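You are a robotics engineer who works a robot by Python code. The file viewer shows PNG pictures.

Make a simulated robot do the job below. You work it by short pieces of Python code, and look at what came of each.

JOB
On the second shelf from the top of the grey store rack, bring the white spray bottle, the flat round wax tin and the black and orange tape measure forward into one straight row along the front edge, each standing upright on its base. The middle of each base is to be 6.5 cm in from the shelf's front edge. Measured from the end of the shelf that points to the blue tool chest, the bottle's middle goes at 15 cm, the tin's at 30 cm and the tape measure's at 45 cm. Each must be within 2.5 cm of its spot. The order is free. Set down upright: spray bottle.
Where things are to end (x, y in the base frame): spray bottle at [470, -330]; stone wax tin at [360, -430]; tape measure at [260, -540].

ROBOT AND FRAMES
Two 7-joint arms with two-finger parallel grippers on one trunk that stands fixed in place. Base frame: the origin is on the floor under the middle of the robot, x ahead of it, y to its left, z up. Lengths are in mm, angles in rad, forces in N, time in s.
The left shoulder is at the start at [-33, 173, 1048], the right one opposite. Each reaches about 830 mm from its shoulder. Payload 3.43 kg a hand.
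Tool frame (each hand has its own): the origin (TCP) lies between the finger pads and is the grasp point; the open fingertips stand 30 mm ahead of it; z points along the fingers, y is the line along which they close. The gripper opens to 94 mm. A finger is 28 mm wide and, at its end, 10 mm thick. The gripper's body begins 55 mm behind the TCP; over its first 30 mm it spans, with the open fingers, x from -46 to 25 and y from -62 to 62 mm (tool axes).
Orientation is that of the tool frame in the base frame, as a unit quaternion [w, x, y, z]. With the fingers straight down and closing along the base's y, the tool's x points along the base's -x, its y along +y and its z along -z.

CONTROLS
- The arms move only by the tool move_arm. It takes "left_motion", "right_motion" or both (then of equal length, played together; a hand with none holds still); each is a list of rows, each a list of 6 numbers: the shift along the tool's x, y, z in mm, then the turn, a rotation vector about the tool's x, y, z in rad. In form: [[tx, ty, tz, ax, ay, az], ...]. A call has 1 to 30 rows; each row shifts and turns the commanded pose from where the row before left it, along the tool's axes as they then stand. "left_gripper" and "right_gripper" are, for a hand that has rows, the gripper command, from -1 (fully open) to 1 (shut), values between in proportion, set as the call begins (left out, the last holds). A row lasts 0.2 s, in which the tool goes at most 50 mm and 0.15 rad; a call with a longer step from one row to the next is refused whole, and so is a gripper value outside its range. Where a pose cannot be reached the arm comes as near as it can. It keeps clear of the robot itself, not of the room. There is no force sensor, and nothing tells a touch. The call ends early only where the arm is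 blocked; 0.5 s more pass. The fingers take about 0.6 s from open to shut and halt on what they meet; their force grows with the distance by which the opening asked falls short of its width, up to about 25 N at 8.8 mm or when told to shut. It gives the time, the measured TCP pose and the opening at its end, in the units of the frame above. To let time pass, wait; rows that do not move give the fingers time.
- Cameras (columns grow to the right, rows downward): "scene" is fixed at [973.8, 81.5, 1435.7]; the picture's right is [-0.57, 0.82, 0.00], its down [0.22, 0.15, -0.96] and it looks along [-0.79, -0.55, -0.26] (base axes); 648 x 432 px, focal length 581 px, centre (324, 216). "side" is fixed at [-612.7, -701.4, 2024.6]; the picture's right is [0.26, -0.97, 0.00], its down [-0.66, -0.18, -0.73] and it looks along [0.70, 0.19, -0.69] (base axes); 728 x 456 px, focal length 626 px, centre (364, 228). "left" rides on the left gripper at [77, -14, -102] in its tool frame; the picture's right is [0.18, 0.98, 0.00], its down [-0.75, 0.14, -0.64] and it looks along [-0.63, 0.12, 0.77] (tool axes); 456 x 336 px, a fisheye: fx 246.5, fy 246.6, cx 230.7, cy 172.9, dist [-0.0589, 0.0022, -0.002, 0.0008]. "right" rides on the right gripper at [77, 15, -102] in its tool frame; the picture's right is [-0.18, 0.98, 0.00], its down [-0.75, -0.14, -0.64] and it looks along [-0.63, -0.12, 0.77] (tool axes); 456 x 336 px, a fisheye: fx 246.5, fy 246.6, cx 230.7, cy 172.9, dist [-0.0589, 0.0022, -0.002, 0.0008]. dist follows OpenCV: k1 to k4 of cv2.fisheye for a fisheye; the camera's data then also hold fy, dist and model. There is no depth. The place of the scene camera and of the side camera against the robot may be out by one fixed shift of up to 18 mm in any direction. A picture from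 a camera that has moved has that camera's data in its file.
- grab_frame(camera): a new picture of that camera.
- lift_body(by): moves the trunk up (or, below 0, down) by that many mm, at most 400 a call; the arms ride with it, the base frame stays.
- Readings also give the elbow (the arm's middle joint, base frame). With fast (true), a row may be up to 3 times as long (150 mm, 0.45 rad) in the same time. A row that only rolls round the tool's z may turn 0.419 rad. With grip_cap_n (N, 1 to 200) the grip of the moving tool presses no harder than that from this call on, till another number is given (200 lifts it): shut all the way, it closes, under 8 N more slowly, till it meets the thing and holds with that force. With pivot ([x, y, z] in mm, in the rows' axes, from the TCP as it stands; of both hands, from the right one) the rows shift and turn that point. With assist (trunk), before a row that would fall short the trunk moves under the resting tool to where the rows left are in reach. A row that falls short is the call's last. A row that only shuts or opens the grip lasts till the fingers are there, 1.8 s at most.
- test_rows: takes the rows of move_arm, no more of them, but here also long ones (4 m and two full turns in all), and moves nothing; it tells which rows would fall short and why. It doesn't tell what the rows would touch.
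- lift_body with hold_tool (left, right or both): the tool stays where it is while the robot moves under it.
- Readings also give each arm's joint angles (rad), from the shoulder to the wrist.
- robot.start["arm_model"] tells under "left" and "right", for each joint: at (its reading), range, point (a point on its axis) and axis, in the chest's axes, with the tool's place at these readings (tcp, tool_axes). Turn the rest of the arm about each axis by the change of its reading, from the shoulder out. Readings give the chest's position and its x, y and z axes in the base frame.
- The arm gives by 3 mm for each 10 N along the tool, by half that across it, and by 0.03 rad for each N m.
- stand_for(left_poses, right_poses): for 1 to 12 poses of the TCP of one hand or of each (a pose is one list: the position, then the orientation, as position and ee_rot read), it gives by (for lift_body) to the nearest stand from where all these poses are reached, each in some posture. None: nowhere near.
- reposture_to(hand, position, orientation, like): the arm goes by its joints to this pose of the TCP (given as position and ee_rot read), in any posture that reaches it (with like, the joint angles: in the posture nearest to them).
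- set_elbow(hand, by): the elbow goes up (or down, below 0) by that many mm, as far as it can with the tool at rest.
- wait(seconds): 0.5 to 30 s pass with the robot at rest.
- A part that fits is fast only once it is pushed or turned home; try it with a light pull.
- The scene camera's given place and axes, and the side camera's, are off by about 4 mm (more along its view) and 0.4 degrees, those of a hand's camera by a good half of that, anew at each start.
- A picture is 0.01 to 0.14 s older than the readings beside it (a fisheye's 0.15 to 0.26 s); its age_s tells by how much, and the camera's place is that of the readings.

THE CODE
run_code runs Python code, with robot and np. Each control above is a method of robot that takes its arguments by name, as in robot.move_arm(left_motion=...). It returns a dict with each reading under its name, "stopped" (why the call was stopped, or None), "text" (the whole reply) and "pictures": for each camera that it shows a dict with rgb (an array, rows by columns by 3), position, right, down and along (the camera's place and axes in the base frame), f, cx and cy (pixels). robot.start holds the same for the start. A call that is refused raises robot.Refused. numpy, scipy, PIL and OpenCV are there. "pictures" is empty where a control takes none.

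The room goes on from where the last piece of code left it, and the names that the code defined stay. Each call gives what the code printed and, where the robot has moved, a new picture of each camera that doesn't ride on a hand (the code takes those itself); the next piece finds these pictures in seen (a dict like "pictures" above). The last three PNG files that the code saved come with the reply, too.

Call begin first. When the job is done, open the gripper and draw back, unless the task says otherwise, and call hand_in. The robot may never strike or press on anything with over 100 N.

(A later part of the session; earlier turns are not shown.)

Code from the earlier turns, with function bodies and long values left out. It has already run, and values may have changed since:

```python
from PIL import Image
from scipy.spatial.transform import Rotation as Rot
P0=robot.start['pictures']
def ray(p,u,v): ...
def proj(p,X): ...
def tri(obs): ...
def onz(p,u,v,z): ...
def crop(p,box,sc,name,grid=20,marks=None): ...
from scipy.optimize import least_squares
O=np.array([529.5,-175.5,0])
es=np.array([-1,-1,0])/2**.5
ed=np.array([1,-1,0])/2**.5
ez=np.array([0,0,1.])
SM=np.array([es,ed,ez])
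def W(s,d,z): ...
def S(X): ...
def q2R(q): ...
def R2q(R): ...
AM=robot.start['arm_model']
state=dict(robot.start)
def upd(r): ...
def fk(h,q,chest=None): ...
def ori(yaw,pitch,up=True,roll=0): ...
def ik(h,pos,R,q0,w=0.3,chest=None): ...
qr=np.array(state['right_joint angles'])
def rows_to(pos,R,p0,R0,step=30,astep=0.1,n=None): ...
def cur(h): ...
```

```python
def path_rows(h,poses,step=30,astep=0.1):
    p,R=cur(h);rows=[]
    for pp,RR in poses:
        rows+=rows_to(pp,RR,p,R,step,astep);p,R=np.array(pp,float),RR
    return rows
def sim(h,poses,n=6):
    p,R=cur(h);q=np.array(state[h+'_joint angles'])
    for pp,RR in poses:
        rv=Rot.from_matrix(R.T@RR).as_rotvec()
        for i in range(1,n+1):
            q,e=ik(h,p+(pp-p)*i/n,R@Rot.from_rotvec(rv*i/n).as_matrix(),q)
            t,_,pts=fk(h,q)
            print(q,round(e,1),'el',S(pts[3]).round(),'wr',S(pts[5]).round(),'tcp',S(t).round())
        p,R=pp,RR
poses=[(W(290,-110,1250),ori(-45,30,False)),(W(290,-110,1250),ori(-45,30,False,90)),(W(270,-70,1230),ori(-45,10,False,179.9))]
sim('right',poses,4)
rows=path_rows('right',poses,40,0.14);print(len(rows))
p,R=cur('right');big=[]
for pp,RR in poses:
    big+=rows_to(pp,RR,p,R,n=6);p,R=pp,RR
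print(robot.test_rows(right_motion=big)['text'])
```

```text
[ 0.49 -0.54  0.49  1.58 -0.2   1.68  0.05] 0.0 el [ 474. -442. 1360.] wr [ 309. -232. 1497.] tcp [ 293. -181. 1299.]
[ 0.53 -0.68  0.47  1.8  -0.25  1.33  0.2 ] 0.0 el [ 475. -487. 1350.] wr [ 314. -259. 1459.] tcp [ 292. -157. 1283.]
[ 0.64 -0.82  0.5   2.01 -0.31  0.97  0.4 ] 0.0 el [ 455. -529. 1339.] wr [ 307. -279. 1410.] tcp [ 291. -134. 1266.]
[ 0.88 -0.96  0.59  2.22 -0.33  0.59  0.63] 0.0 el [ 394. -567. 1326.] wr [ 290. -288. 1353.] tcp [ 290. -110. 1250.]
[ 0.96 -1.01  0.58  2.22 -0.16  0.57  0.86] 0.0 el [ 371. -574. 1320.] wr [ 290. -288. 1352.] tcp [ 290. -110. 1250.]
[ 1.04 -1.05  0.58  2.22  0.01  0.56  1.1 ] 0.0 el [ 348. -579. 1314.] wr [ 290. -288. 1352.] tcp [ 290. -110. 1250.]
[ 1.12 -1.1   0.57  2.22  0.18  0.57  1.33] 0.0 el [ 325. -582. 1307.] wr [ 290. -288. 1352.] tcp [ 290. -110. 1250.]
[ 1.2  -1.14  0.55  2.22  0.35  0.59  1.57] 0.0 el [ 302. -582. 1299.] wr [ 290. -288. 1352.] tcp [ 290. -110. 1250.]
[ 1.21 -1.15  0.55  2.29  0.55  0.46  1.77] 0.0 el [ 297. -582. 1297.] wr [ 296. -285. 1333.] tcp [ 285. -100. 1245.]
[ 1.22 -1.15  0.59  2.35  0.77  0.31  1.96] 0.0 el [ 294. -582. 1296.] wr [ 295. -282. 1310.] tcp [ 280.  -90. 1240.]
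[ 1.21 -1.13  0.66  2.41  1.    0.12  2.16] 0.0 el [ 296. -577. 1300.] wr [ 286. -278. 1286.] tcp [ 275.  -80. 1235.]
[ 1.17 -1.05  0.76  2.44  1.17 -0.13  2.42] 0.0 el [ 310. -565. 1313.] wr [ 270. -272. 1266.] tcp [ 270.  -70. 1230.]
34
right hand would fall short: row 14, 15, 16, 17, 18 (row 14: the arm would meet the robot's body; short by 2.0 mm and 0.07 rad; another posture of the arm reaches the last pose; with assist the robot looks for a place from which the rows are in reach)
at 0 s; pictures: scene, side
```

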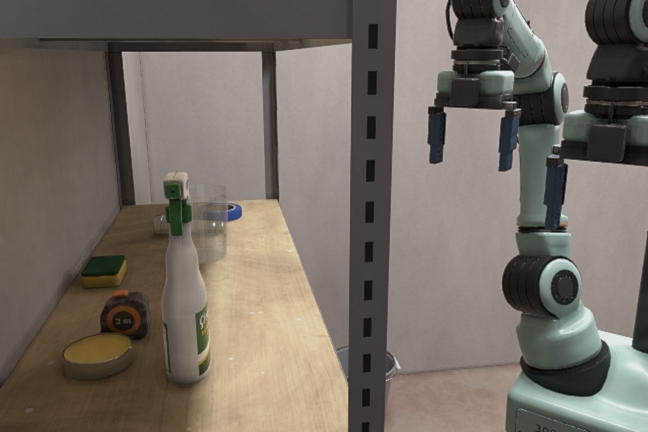

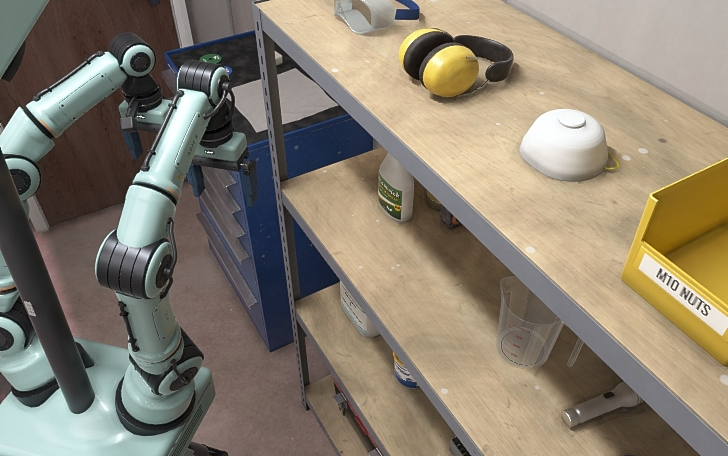

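```python
def test(h,poses,n=5):
    p,R=cur(h);big=[]
    for pp,RR in poses:
        big+=rows_to(pp,RR,p,R,n=n);p,R=np.array(pp,float),RR
    t=robot.test_rows(**{h+'_motion':big})['text'];print(t);return t
def rep(h):
    p,R=cur(h); z=R[:,2]
    print(h,'t',state['t'],'sdz',S(p).round(1),'yaw',round(np.degrees(np.arctan2(z[1],z[0])),1),'pitch',round(-np.degrees(np.arcsin(z[2])),1),'y_z',round(R[2,1],3),'gap',state[h+'_finger_gap'],'q',state[h+'_joint angles'],'el',S(state[h+'_elbow']).round(),'chest',state['chest position'],'stopped',state['stopped'])
CMD={}
def go(h,poses,step=30,astep=0.1,grip=None,**kw):
    rows=path_rows(h,poses,step,astep)
    for i in range(0,len(rows),30):
        a={h+'_motion':rows[i:i+30]}
        if grip is not None:a[h+'_gripper']=grip
        r=upd(robot.move_arm(**a,**kw))
        if r['stopped']: print(r['text']);break
    p,R=cur(h)
    print('err',(SM@(p-poses[-1][0])).round(1),round(float(np.degrees(Rot.from_matrix(R.T@poses[-1][1]).magnitude())),2)); rep(h)
    return r
poses=[(W(300,-50,1230),ori(-45,35,False))]
t=test('right',poses+[(W(300,-50,1230),ori(-45,35,False,90)),(W(270,0,1220),ori(-45,15,False,179.9))])
go('right',poses)
print(state['text'])
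```

```text
right hand would fall short: row 13, 14, 15 (row 13: the arm would meet the robot's body; short by 6.0 mm and 0.157 rad; another posture of the arm reaches the last pose; with assist the robot looks for a place from which the rows are in reach)
err [ 0.6  0.1 -0.2] 0.21
right t 3.2 sdz [ 300.6  -49.9 1229.8] yaw -45.0 pitch 35.0 y_z 0.003 gap 94.1 q [0.911, -0.74, 0.56, 2.133, -0.442, 0.555, 0.665] el [ 403. -502. 1355.] chest [-63.0, 0.1, 1050.9] stopped None
t: 3.2
left_position: [295.0, -35.5, 1277.0]
left_ee_rot: [0.001, 0.0, 1.0, 0.0]
left_finger_gap: 94.0
left_joint angles: [-1.206, 0.475, -0.569, 0.965, -0.087, 1.911, 0.63]
left_elbow: [73.6, 120.8, 1350.6]
right_position: [281.7, -352.8, 1229.8]
right_ee_rot: [0.427, 0.341, 0.819, -0.176]
right_finger_gap: 94.1
right_joint angles: [0.911, -0.74, 0.56, 2.133, -0.442, 0.555, 0.665]
right_elbow: [-110.3, -106.0, 1355.1]
right joints allow a turn about the tool's z of: [0.524, -4.189]
trunk travel left (down, up): [-321.0, 15.0]
chest position: [-63.0, 0.1, 1050.9]
chest axes: [[0.9956, 0.0, -0.0935], [0.0, 1.0, 0.0001], [0.0935, -0.0001, 0.9956]]
at 3 s; pictures: scene, side
```

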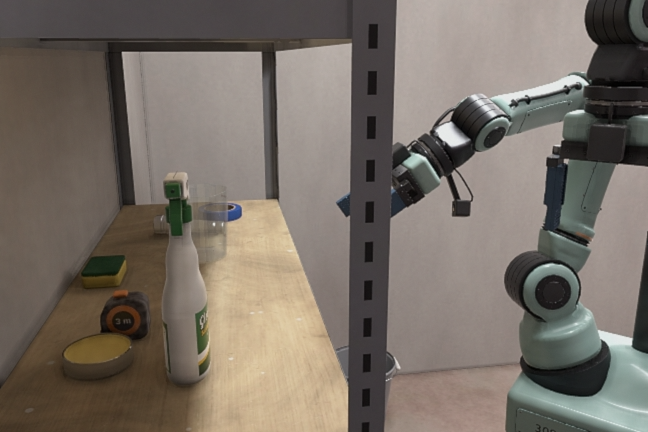

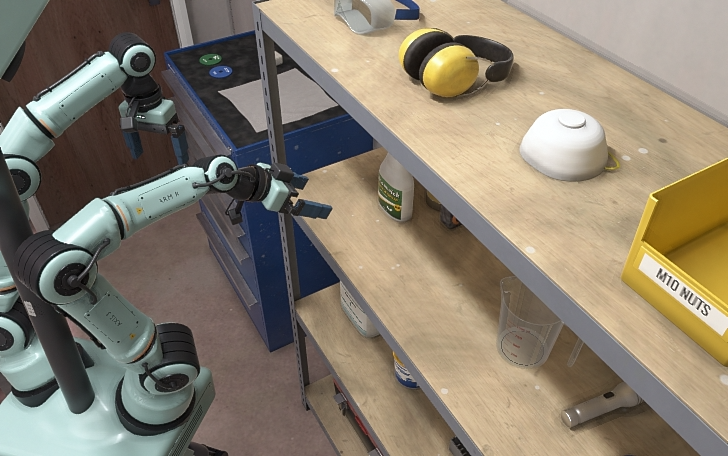

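```python
PICS={}
def snap(cam,name=None,sc_=2.5,rot=False,marks=None,box=None):
    r=robot.grab_frame(camera=cam);p=r['pictures'][cam]
    if name:
        PICS[name]=p
        h,w=p['rgb'].shape[:2]
        crop(p,box or (0,0,w,h),sc_,name+'.png',marks=marks)
    return p
snap('right','r1')
for mid,end in [(-90,-179.9),(90,179.9)]:
    test('right',[(W(300,-50,1230),ori(-45,35,False,mid)),(W(300,-50,1230),ori(-45,35,False,end)),(W(225,60,1200),ori(-45,15,True)),(W(225,203,1150),ori(-45,10,True)),(W(150,65,1150),ori(-45,10,True))])
```

```text
every row is in reach
right hand would fall short: row 9, 10, 11, 12, 13, 14, 15, 16, 17, 18, 19, 20, 21, 22, 23, 24, 25 (row 9: the arm would meet the robot's body; short by 0.0 mm and 0.262 rad; another posture of the arm reaches the last pose; with assist the robot looks for a place from which the rows are in reach)
at 3 s; pictures: scene, side, r1.png
```

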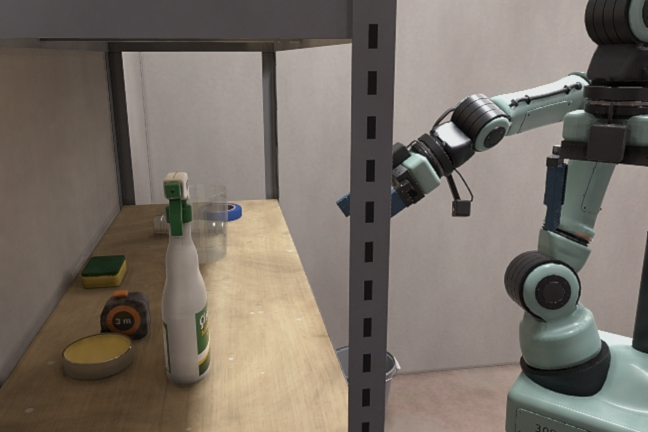

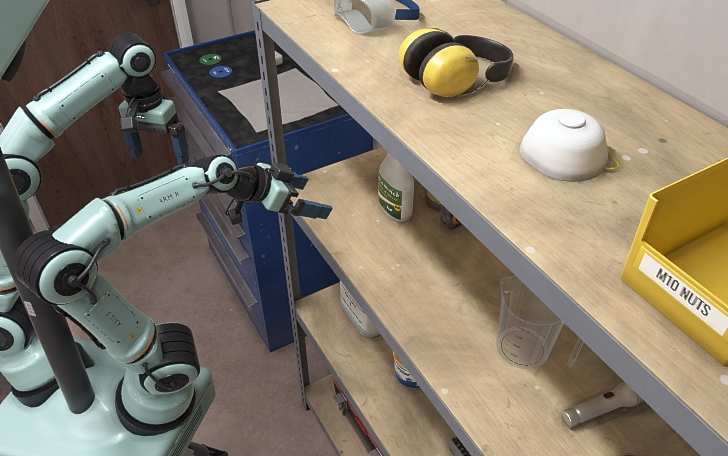

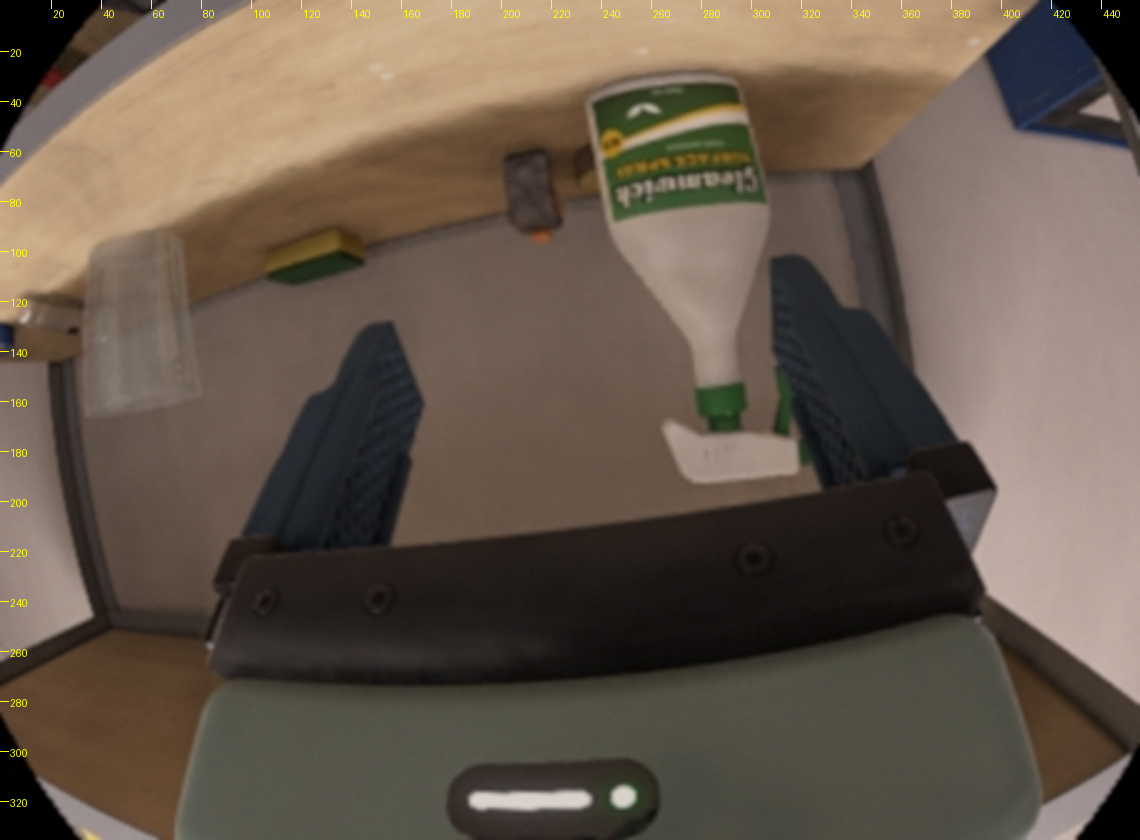

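```python
p=PICS['r1']
crop(p,(190,10,340,200),6,'a.png',grid=10)
def ond(p,u,v,d):
    o,r=ray(p,u,v);o=S(o);r=SM@r;return o+r*(d-o[1])/r[1]
def ons(p,u,v,s):
    o,r=ray(p,u,v);o=S(o);r=SM@r;return o+r*(s-o[0])/r[0]
for a,b in [((149.5,26),(109.5,153)),((154,29.7),(108.5,157))]:
    X,e=tri([(p,*a),(P0['right'],*b)]);print(X,S(X),e)
for a in [(149.5,26),(154,29.7),(256.5,19.7)]: print(onz(p,*a,1025.5),onz(p,*a,1020))
crop(seen['scene'],(320,80,520,240),5,'b.png',marks=[cur('right')[0],p['position']])
crop(seen['side'],(200,140,350,240),6,'c.png',marks=[cur('right')[0],p['position']])
```

```text
[ 316.12 -528.04 1030.8 ] [ 400.17   98.4  1030.8 ] [0.3, 0.3]
[ 325.37 -535.15 1031.87] [ 398.66  109.97 1031.87] [0.9, 0.9]
[ 319.63 -535.75 1025.5 ] [ 322.92 -543.57 1020.  ]
[ 330.64 -545.03 1025.5 ] [ 334.23 -553.09 1020.  ]
[ 463.69 -466.21 1025.5 ] [ 470.94 -472.11 1020.  ]
at 3 s; pictures: a.png, b.png, c.png
```

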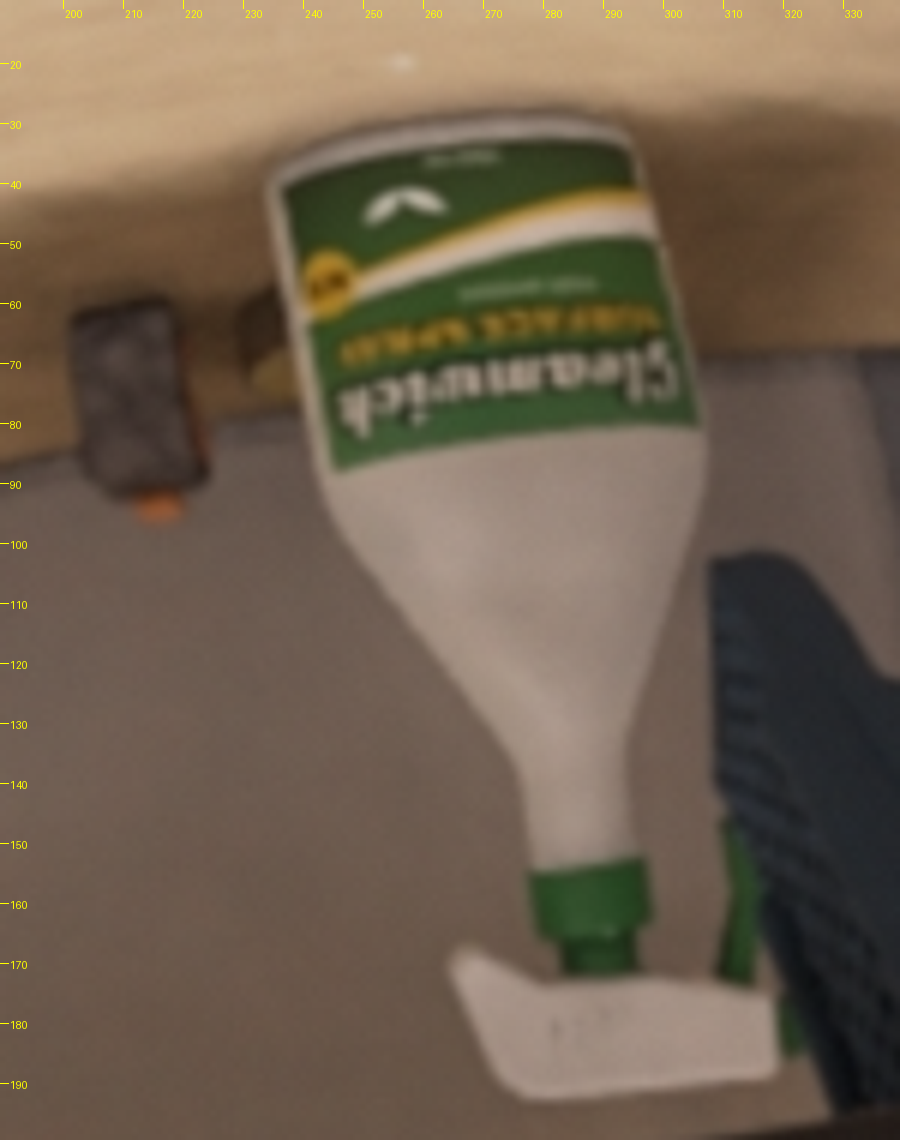

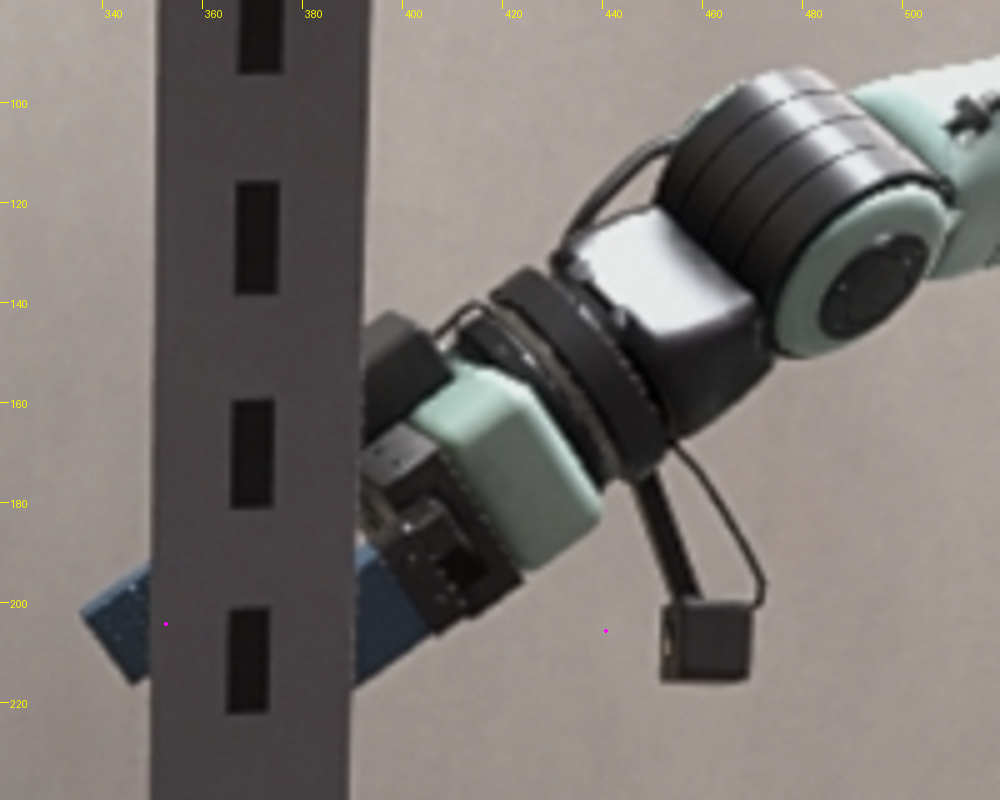

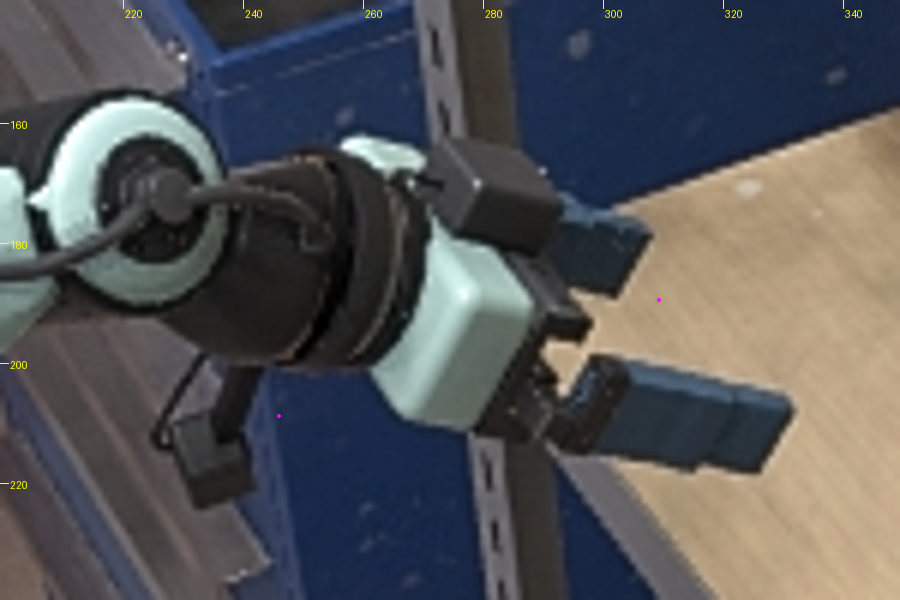

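```python
PICS['sc1']=seen['scene'];PICS['sd1']=seen['side'];POSE1=cur('right')
p=PICS['r1']
for nm,a,b in [('base',(234,40),(295,33)),('lab top',(242,88),(307,81)),('sh',(259,114),(299,112)),('neck low',(275.5,138),(293.5,135)),('neck top',(278,154),(295,152.5)),('collar top',(279.5,165.5),(298,163)),('trig',(310,146),(315.5,158)),('head',(276,192),(319,188))]:
    A,B=ond(p,*a,212),ond(p,*b,212);print(nm,A,B,np.linalg.norm(A-B).round(1))
go('right',[(W(300,-50,1230),ori(-45,35,False,-90)),(W(300,-50,1230),ori(-45,35,False,-179.9))],astep=0.14)
go('right',[(W(300,0,1215),ori(-45,10,True))])
snap('right','r2');
```

```text
base [ 293.04  212.   1030.9 ] [ 185.02  212.   1030.99] 108.0
lab top [ 294.47  212.   1122.4 ] [ 185.66  212.   1124.33] 108.8
sh [ 274.66  212.   1169.68] [ 209.75  212.   1175.03] 65.1
neck low [ 254.83  212.   1211.56] [ 225.18  212.   1210.75] 29.7
neck top [ 254.74  212.   1237.25] [ 227.05  212.   1238.71] 27.7
collar top [ 254.98  212.   1255.67] [ 224.53  212.   1255.99] 30.4
trig [ 200.73  212.   1231.73] [ 194.25  212.   1252.09] 21.4
head [ 266.26  212.   1297.11] [ 194.13  212.   1301.52] 72.3
err [0.6 0.6 0. ] 0.34
right t 8.5 sdz [ 300.6  -49.4 1230. ] yaw -44.9 pitch 35.1 y_z 0.003 gap 94.1 q [0.164, -0.536, 0.257, 2.129, -1.101, 0.927, -1.944] el [ 520. -422. 1346.] chest [-63.0, 0.1, 1050.9] stopped None
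err [ 1.2 -1.6  0.2] 0.32
right t 10.1 sdz [ 301.2   -1.6 1215.2] yaw -45.0 pitch 9.7 y_z -0.002 gap 94.1 q [0.34, -0.459, 0.264, 2.379, -2.07, 0.792, -1.056] el [ 492. -407. 1361.] chest [-63.1, 0.3, 1050.9] stopped None
at 10 s; pictures: scene, side, r2.png
```

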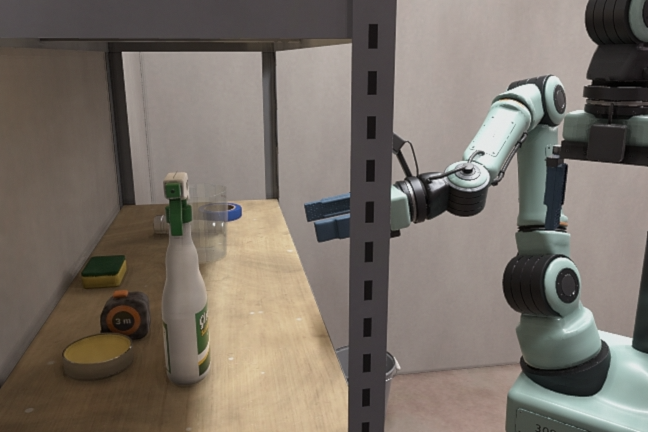

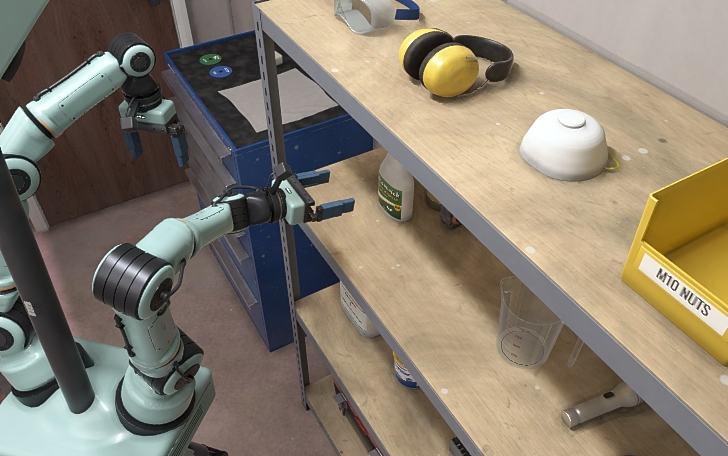

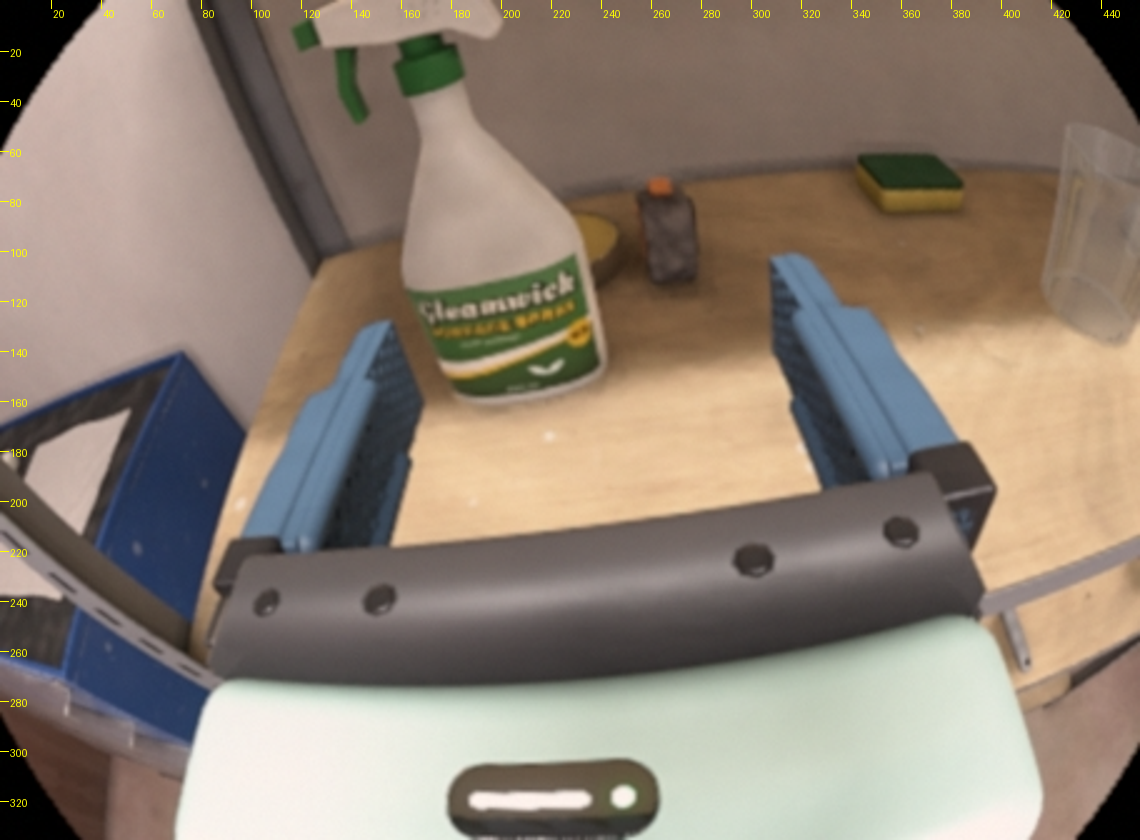

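```python
PICS['sc2']=seen['scene'];PICS['sd2']=seen['side'];POSE2=cur('right');PICS['r0']=P0['right'];PICS['l0']=P0['left']
go('right',[(W(400,20,1190),ori(-45,25,True))])
snap('right','r3');POSE3=cur('right');snap('scene');PICS['sc3']=snap('scene');PICS['sd3']=snap('side')
go('right',[(W(200,0,1170),ori(-45,35,True))])
snap('right','r4');POSE4=cur('right')
```

```text
err [-0.1  0.6  0.9] 0.1
right t 11.7 sdz [ 399.9   20.6 1190.9] yaw -44.9 pitch 25.0 y_z -0.002 gap 94.1 q [0.518, -0.56, 0.017, 2.272, -1.616, 0.316, -1.656] el [ 486. -443. 1356.] chest [-62.1, -0.4, 1052.7] stopped None
err [-1.  -1.4 -0.7] 0.61
right t 13.8 sdz [ 199.    -1.4 1169.3] yaw -45.5 pitch 34.9 y_z -0.003 gap 94.1 q [0.394, -0.15, 0.571, 2.042, -1.368, 0.948, -1.536] el [ 444. -326. 1362.] chest [-62.2, -0.4, 1052.7] stopped None
at 14 s; pictures: scene, side, r3.png, r4.png
```

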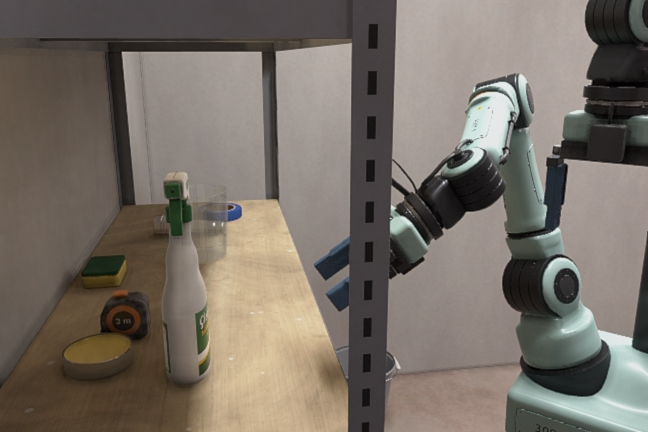

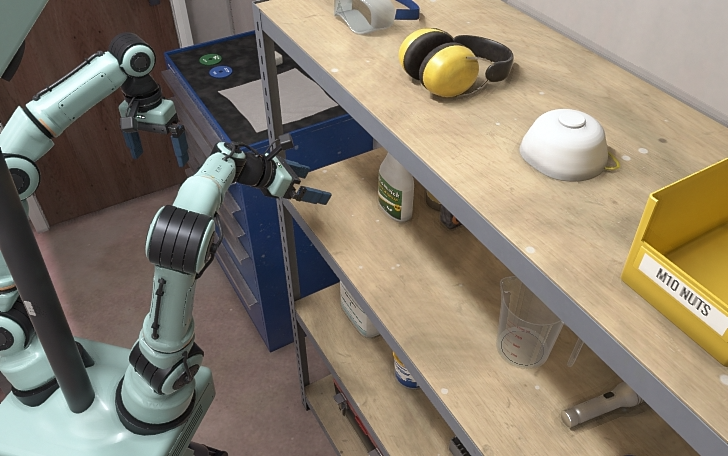

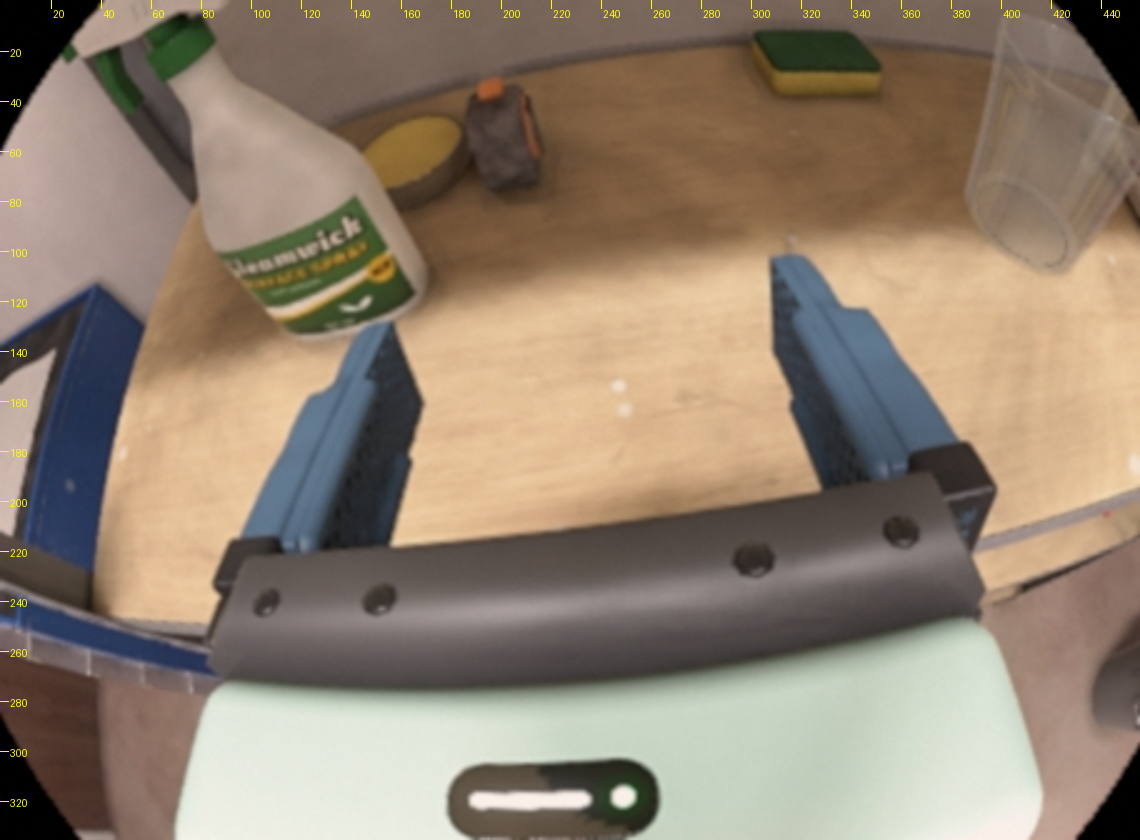

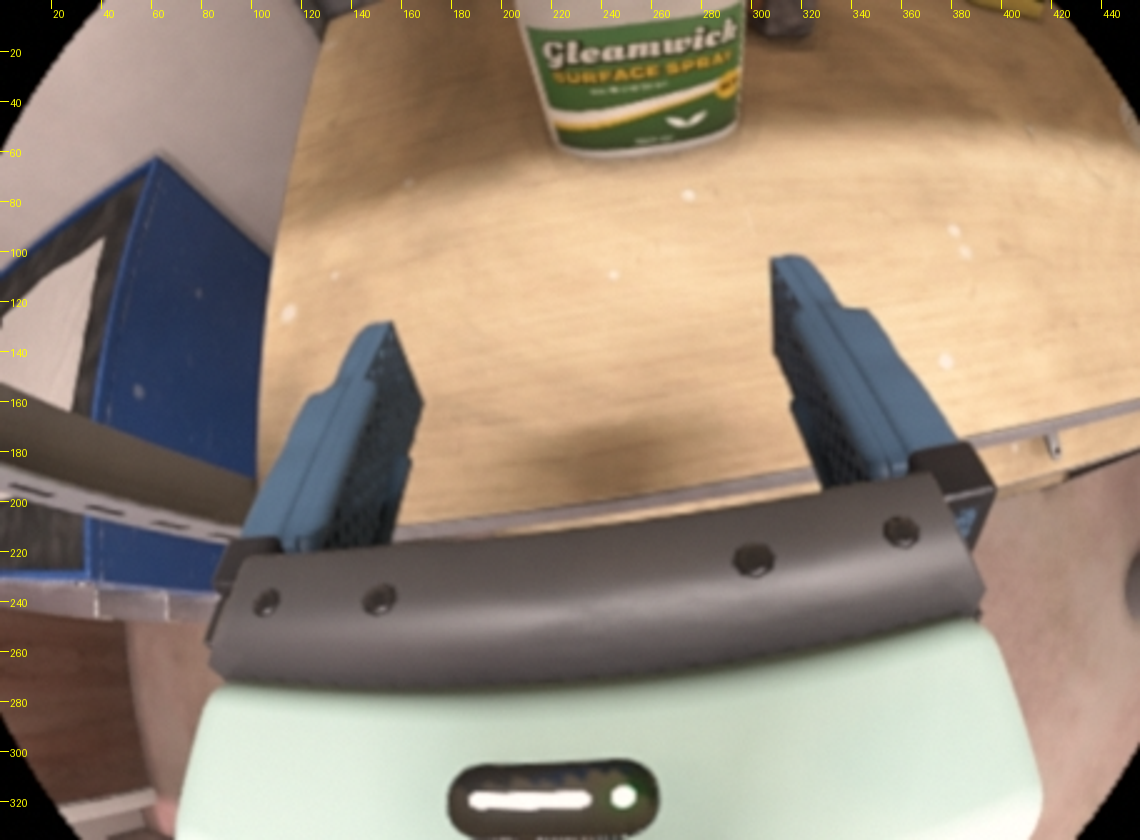

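```python
PICS['sc4']=seen['scene'];PICS['sd4']=seen['side'];PICS['sc0']=P0['scene'];PICS['sd0']=P0['side']
def tips(pose,gap=94):
    p,R=pose;return [p+R@np.array([x,y,30]) for y in(-gap/2,gap/2) for x in (-13,13)]
def sheet(items,name):
    ims=[]
    for p,c,half,sc_,marks in items:
        box=(int(c[0]-half),int(c[1]-half),int(c[0]+half),int(c[1]+half))
        crop(p,box,sc_,'/tmp/t.png',grid=10,marks=marks);ims.append(Image.open('/tmp/t.png').copy())
    w=max(i.size[0] for i in ims);n=min(3,len(ims));m=(len(ims)+n-1)//n
    out=Image.new('RGB',(w*n,w*m))
    for i,im in enumerate(ims): out.paste(im,(w*(i%n),w*(i//n)))
    out.save(name)
it=[]
for c in('sc','sd'):
    for k,ps in [('2',POSE2),('3',POSE3),('4',POSE4)]:
        p=PICS[c+k];T=tips(ps);it.append((p,proj(p,np.mean(T,0))+([12,0] if c=='sc' else [-8,0]),35,6,T))
sheet(it,'a.png')
```

```text
at 14 s; pictures: t.png, a.png
```

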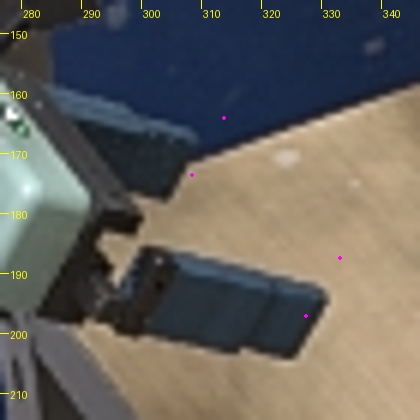

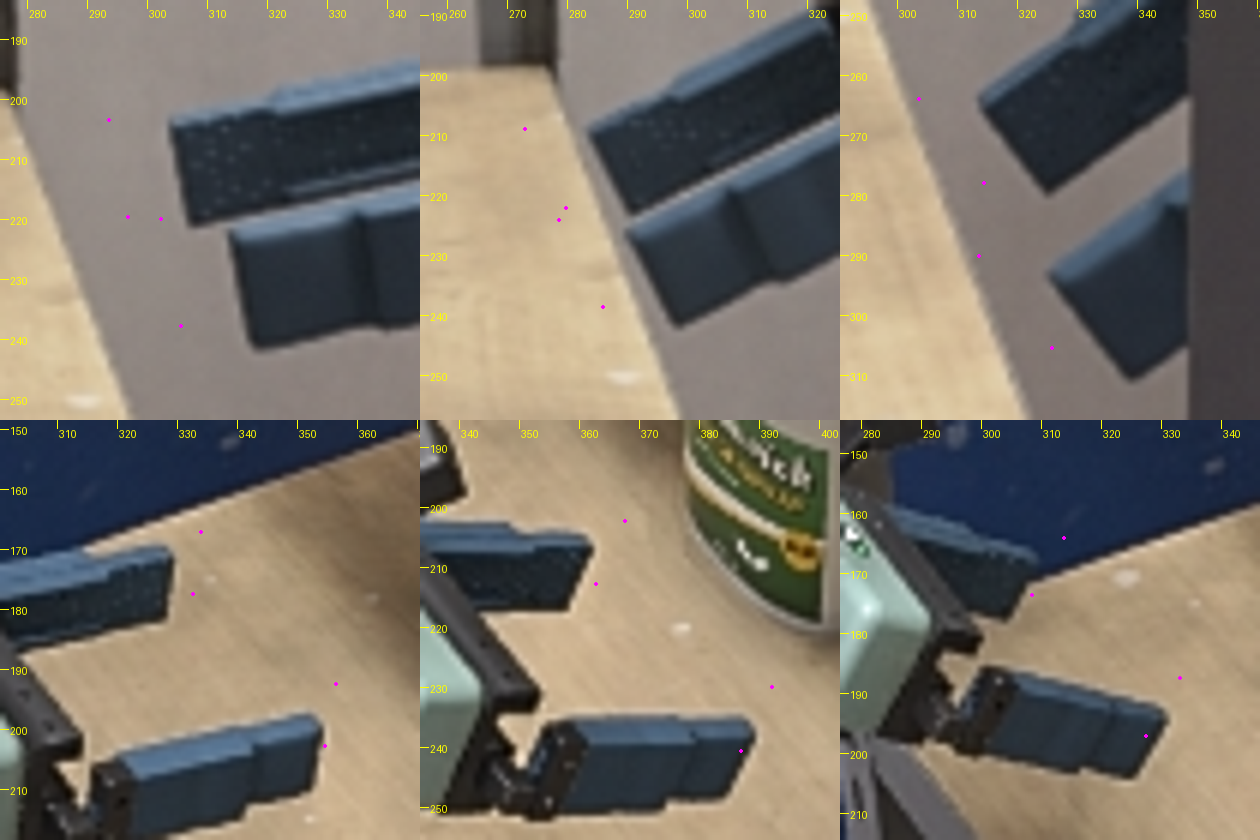

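```python
def cen(p,u,v,r=4):
    g=p['rgb'][:,:,2].astype(float)
    for _ in range(2):
        u0,v0=int(round(u)),int(round(v));w=g[max(v0-r,0):v0+r+1,max(u0-r,0):u0+r+1]
        b=np.median(w);w=np.clip(w-b-0.35*(w.max()-b),0,None)
        yy,xx=np.mgrid[0:w.shape[0],0:w.shape[1]]
        u,v=max(u0-r,0)+(w*xx).sum()/w.sum(),max(v0-r,0)+(w*yy).sum()/w.sum()
    return u,v
spots={'A':{'sd0':(377,220.3),'sc0':(230.5,358),'r1':(256.5,19.7),'r2':(219,173.5),'r4':(274.5,77.5)},
'B':{'sd0':(352,214.7),'sc0':(262,372.3),'r2':(188.5,200),'r4':(244.5,109)},
'C':{'sd0':(360,266.7),'sc0':(299,319),'r0':(132.5,140),'r4':(377.5,143.5)},
'D':{'sd0':(392.3,267.3),'sc0':(260,311.5),'r1':(149.5,26),'r3':(249,163),'r4':(385,100)},
'E':{'sd0':(397.3,264.7),'sc0':(251.7,312.2),'r1':(154,29.7),'r3':(246.5,153.5),'r4':(380.5,91.5)},
'F':{'sd0':(324,170.7),'r1':(388.5,16.5),'r2':(95,201),'r3':(48.5,180.5),'r4':(114.5,124.5)},
'G':{'sc0':(289.5,250),'r0':(18,68)},
'H':{'sd0':(536.5,386.5),'r3':(444,103.5)}}
for k in spots:
    for c in spots[k]: spots[k][c]=cen(PICS[c],*spots[k][c],r=3 if k in'DEB' else 4)
tipobs=[('sc2',POSE2,1,1,(304.2,204.3)),('sc2',POSE2,-1,1,(307.2,221.2)),('sc3',POSE3,1,1,(283.5,209.5)),('sc3',POSE3,-1,1,(290.3,223.7)),('sc4',POSE4,1,1,(313.7,264.6)),('sc4',POSE4,-1,1,(325.2,279.7)),
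('sd2',POSE2,1,-1,(329.6,171.3)),('sd2',POSE2,-1,-1,(328,181.7)),('sd3',POSE3,1,-1,(362.2,206.3)),('sd3',POSE3,-1,-1,(357.8,217)),('sd4',POSE4,1,-1,(309.5,168)),('sd4',POSE4,-1,-1,(304,178)),
('r4',POSE4,1,-1,(155.7,128.3)),('r4',POSE4,-1,-1,(168.3,161)),('r4',POSE4,1,1,(307.7,102.8)),('r4',POSE4,-1,1,(309.5,140))]
def corr(p,kind,x):
    p=dict(p);C=np.array([p['right'],p['down'],p['along']]).T
    if kind=='r': t,r=C@x[0:3],x[3:6]
    elif kind=='sc': t,r=x[6:9]+x[9:12],x[12:15]
    elif kind=='sd': t,r=x[6:9]+x[15:18],x[18:21]
    else: return p
    C=C@Rot.from_rotvec(np.radians(r)).as_matrix()
    p['position']=p['position']+t;p['right'],p['down'],p['along']=C.T
    return p
kind=lambda n:'sc' if n.startswith('sc') else 'sd' if n.startswith('sd') else n[0]
keys=list(spots)
sig=np.r_[[2]*3,[.2]*3,[12]*3,[4]*3,[.3]*3,[4]*3,[.3]*3]
def res(x,show=False):
    r=list(x[:21]/sig);Zs=x[21];hw=x[22];tz=x[23];r+=[(hw-13)/1.5,(tz-30)/1]
    for i,k in enumerate(keys):
        X=np.r_[x[24+2*i:26+2*i],Zs]
        for c,uv in spots[k].items():
            e=proj(corr(PICS[c],kind(c),x),X)-uv;r+=list(e/(0.4 if c[0]=='s' else 0.8))
            if show:print(k,c,e,end='; ')
    for c,(pp,RR),sx,sy,uv in tipobs:
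        e=proj(corr(PICS[c],kind(c),x),pp+RR@np.array([sx*hw,sy*47,tz]))-uv;r+=list(e/(0.7 if c[0]=='s' else 1.2))
        if show:print('tip',c,e,end='; ')
    return np.array(r)
x0=np.r_[np.zeros(21),1028,13,30,np.concatenate([onz(PICS[list(spots[k])[0]],*list(spots[k].values())[0],1026)[:2] for k in keys])]
sol=least_squares(res,x0,loss='soft_l1');XC=sol.x;res(XC,True);print();print(XC[:24])
Z=XC[21]
def C_(n): return corr(PICS[n],kind(n),XC)
for n,pts in [('sd0',[(281,188.5),(340,265),(389,328.5),(483,454),(281,181),(320,167),(380,147)]),('sc0',[(277.5,199),(334,350),(347,386)]),('r4',[(162,208.5),(240,197),(320,186),(400,172),(450,160),(102.5,180),(108,110),(128,20)])]:
    print(n,[S(onz(C_(n),u,v,Z))[:2].round(1) for u,v in pts])
```

```text
A sd0 [-0.04 -0.22]; A sc0 [-0.21 -0.07]; A r1 [ 0.48 -0.69]; A r2 [0.92 0.74]; A r4 [0.16 0.23]; B sd0 [ 0.02 -0.37]; B sc0 [-0.05  0.03]; B r2 [0.67 0.95]; B r4 [-0.    0.02]; C sd0 [-0.02 -0.02]; C sc0 [ 0.02 -0.24]; C r0 [0.13 0.39]; C r4 [-0.07  0.02]; D sd0 [ 0.07 -0.  ]; D sc0 [-0.06 -0.06]; D r1 [-0.55 -1.14]; D r3 [-0.44 -0.41]; D r4 [-0.02  0.4 ]; E sd0 [0.12 0.03]; E sc0 [ 0.07 -0.03]; E r1 [ 0.27 -0.15]; E r3 [-0.13 -0.4 ]; E r4 [0.15 0.42]; F sd0 [0.03 0.75]; F r1 [ 0.69 -0.54]; F r2 [0.46 0.04]; F r3 [-1.33 -0.13]; F r4 [-0.39 -0.86]; G sc0 [ 0.01 -0.04]; G r0 [0.06 0.05]; H sd0 [-0.08  0.1 ]; H r3 [-0.16 -0.57]; tip sc2 [-0.03  0.14]; tip sc2 [0.21 0.14]; tip sc3 [-0.62  0.58]; tip sc3 [-0.32  0.1 ]; tip sc4 [0.99 0.5 ]; tip sc4 [ 0.77 -0.09]; tip sd2 [-0.36 -0.19]; tip sd2 [-0.21  0.1 ]; tip sd3 [0.56 0.02]; tip sd3 [0.15 0.17]; tip sd4 [-0.1  -0.03]; tip sd4 [-0.19 -0.17]; tip r4 [ 0.23 -0.31]; tip r4 [0.65 0.07]; tip r4 [-2.77  0.79]; tip r4 [-3.56  0.54]; 
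[  -2.19    1.96   -0.57    0.15    0.06    0.13    4.07   -6.52    1.79
    0.21   -0.47   -1.1     0.07   -0.5     0.24    0.22   -0.17    1.32
    0.2     0.1     0.08 1029.85   13.52   29.94]
sd0 [array([32.3,  3.6]), array([337.4,   4.6]), array([539.2,   5.2]), array([842.7,   2.1]), array([ 5.1, 16.2]), array([  3.4, 128.2]), array([  6.7, 308.9])]
sc0 [array([1194.8,   -0.6]), array([250.9,   2.9]), array([154.4,   3.9])]
r4 [array([95.6,  2.4]), array([187.4,   4. ]), array([276.3,   2.3]), array([387.3,   1. ]), array([495.9,   2. ]), array([ 4.6, 50. ]), array([  4.2, 160.8]), array([  4.9, 392.8])]
at 14 s; pictures: none, as the robot has not moved
```

```python
crop(PICS['r2'],(110,0,290,170),6,'a.png',grid=10)
crop(PICS['sc0'],(150,165,220,260),10,'b.png',grid=10)
crop(PICS['sc0'],(55,280,160,390),9,'c.png',grid=10)
```

```text
at 14 s; pictures: a.png, b.png, c.png
```

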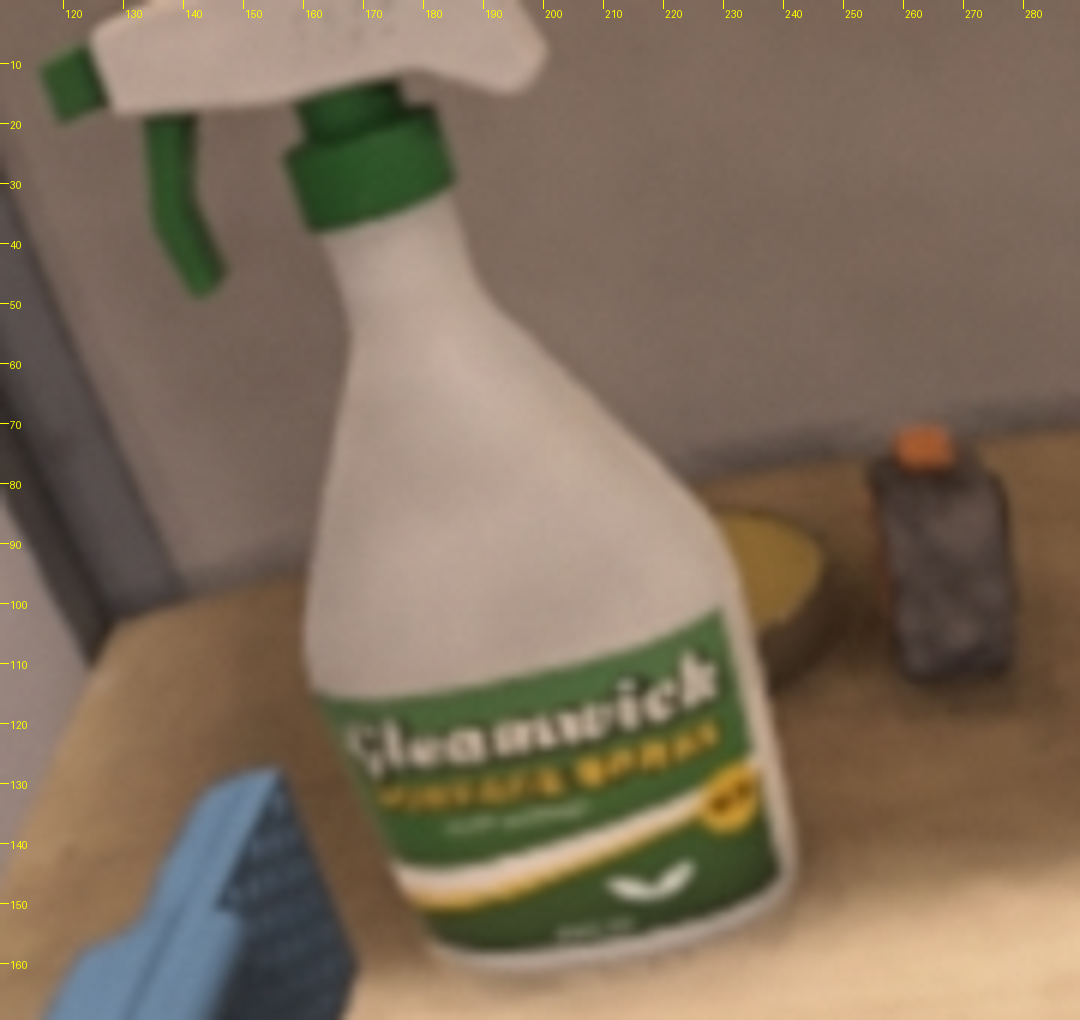

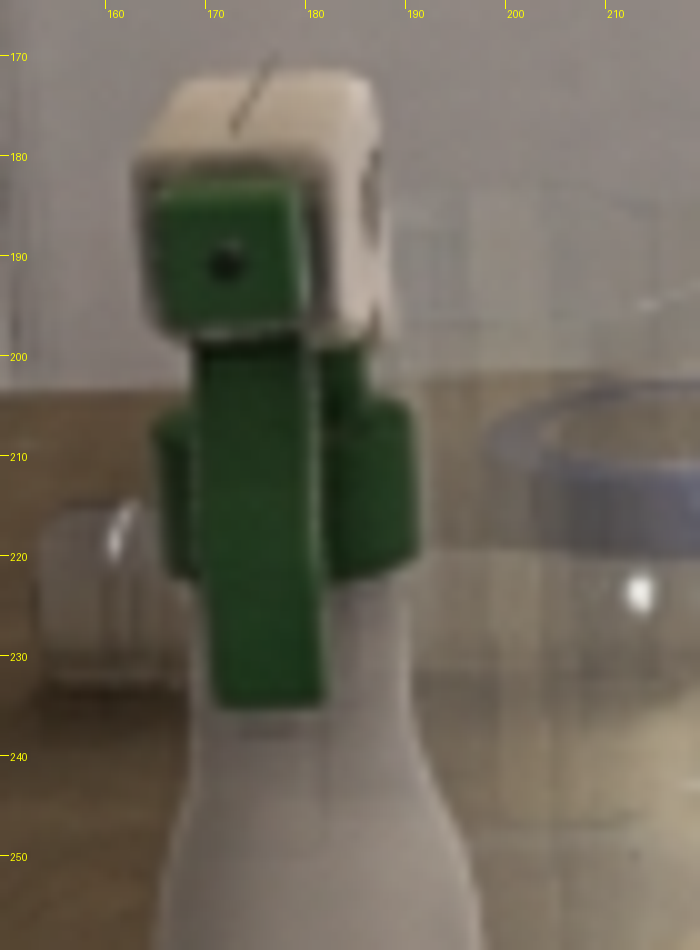

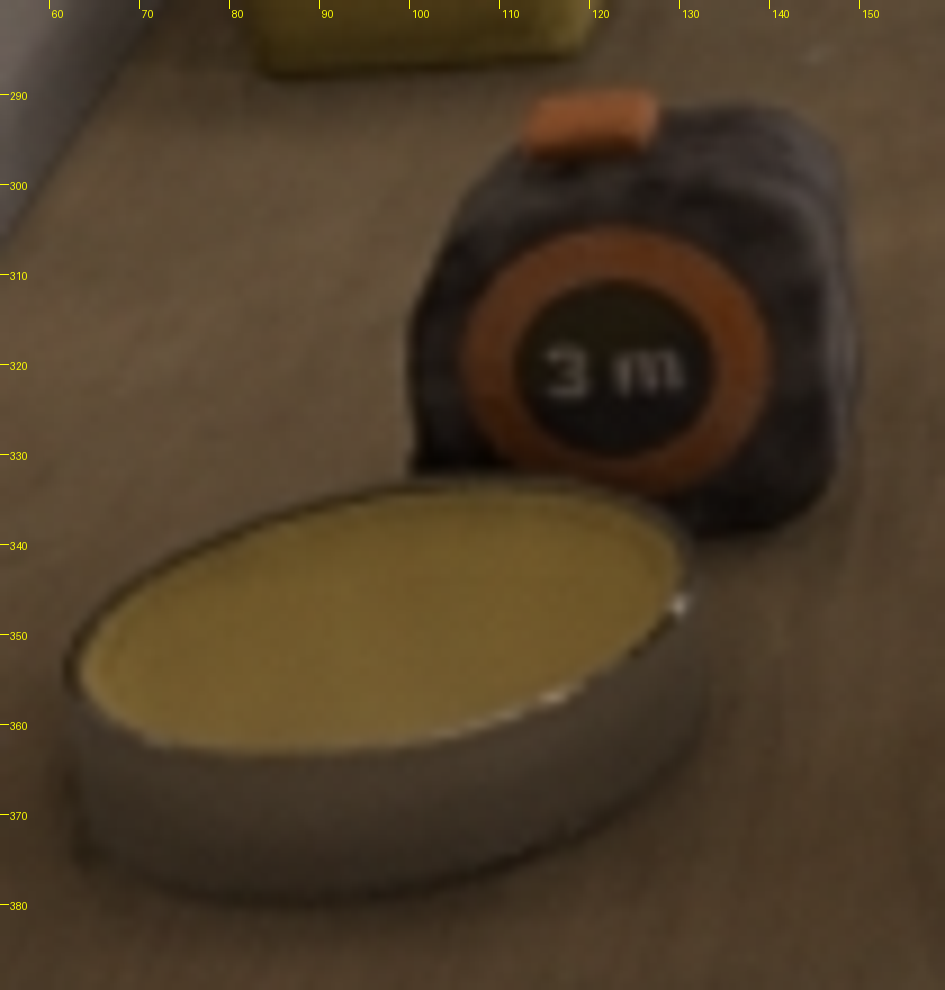

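```python
sc0,r1,r2,r3=C_('sc0'),C_('r1'),C_('r2'),C_('r3')
def T(*o):
    X,e=tri(o);return S(X).round(1),e
print('collar',T((sc0,178.3,212.5),(r2,171.3,26),(r1,287.7,159)))
print('trigger tip',T((sc0,176.3,234),(r2,144,47),(r1,311,146)))
print('nozzle',T((sc0,172,191),(r2,118,15)))
print('tape button',T((sc0,120,293),(r2,263.5,73.5),(r1,215.5,94),(r3,195,35)))
for nm,a,b in [('base',(180,155),(242,144)),('lab top',(160.5,110),(232,96)),('neck low',(168,55),(189.5,47)),('neck top',(163,38.5),(184.5,32)),('collar',(159,31),(183.5,23)),('trig',(142,49),(147,45))]:
    A,B=ond(r2,*a,214),ond(r2,*b,214);print(nm,A,B,np.linalg.norm(A-B).round(1))
top=[(61.7,354),(64,348),(70,343),(80,337.5),(90,334.3),(100,332.6),(110,332.2),(120,333.7),(128,337.7),(131.3,343),(130.5,347.5),(125,352.5),(116,357.7),(105,361.2),(90,363.7),(75,363.2),(66,360)]
bot=[(66,375.5),(75,378.6),(90,379.7),(105,377.5),(120,371.5),(129,364.5)]
def ftin(x):
    return [np.linalg.norm(S(onz(sc0,u,v,Z+x[3]))[:2]-x[:2])-x[2] for u,v in top]+[np.linalg.norm(S(onz(sc0,u,v,Z))[:2]-x[:2])-x[2] for u,v in bot]
r=least_squares(ftin,[270,330,45,22]);print('tin',r.x,r.fun)
```

```text
collar (array([ 241.4,  205.8, 1248.5]), [0.9, 1.9, 1.5])
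trigger tip (array([ 199.6,  206.1, 1232.6]), [1.0, 2.1, 2.2])
nozzle (array([ 179.7,  205.5, 1290. ]), [0.7, 0.7])
tape button (array([ 350.6,  308.5, 1100.7]), [0.5, 3.4, 2.4, 1.6])
base [ 179.47  214.   1025.31] [ 290.37  214.   1026.64] 110.9
lab top [ 181.24  214.   1125.37] [ 291.27  214.   1123.58] 110.0
neck low [ 221.91  214.   1209.05] [ 252.53  214.   1212.32] 30.8
neck top [ 222.8   214.   1234.51] [ 251.95  214.   1235.09] 29.2
collar [ 221.    214.   1246.66] [ 254.    214.   1247.82] 33.0
trig [ 190.72  214.   1229.36] [ 199.32  214.   1232.61] 9.2
tin [274.12 330.84  45.41  23.13] [-0.63 -0.37 -0.61  0.77  1.21  0.86  0.25 -1.   -1.7  -0.41  1.08  0.7
  1.13  0.31 -0.13 -0.47 -0.84  0.85 -0.35  0.02  0.62 -0.25 -1.05]
at 14 s; pictures: none, as the robot has not moved
```

```python
gcmd=lambda g:float(1-2*g/94)
RB=ori(-3,3,True);hB=RB[:,2]
NECK=W(240,206,1223.5)
BD=W(151.5,65.5,1223.5)
pre=NECK-110*hB
t=test('right',[(pre,RB),(NECK-15*hB,RB),(NECK-15*hB+20*ez,RB),(BD-15*hB+20*ez,RB),(BD-15*hB,RB),(BD-110*hB,RB)])
if 'every' in t:
    go('right',[(pre,RB)],grip=gcmd(56))
    p=snap('right');PICS['r5']=p;p=C_('r5')
    crop(p,(0,0,456,336),2.5,'a.png',marks=[NECK,W(240,206,1248.5),W(199.6,206,1232.6)])
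```

```text
every row is in reach
err [0.2 3.7 0.1] 0.54
right t 16.4 sdz [ 313.7  128.1 1229.4] yaw -2.7 pitch 3.4 y_z -0.003 gap 56.1 q [-0.958, -0.705, -1.086, 1.873, -2.88, -0.026, -1.215] el [ 624. -265. 1236.] chest [-61.9, -0.2, 1052.8] stopped None
at 16 s; pictures: scene, side, a.png
```

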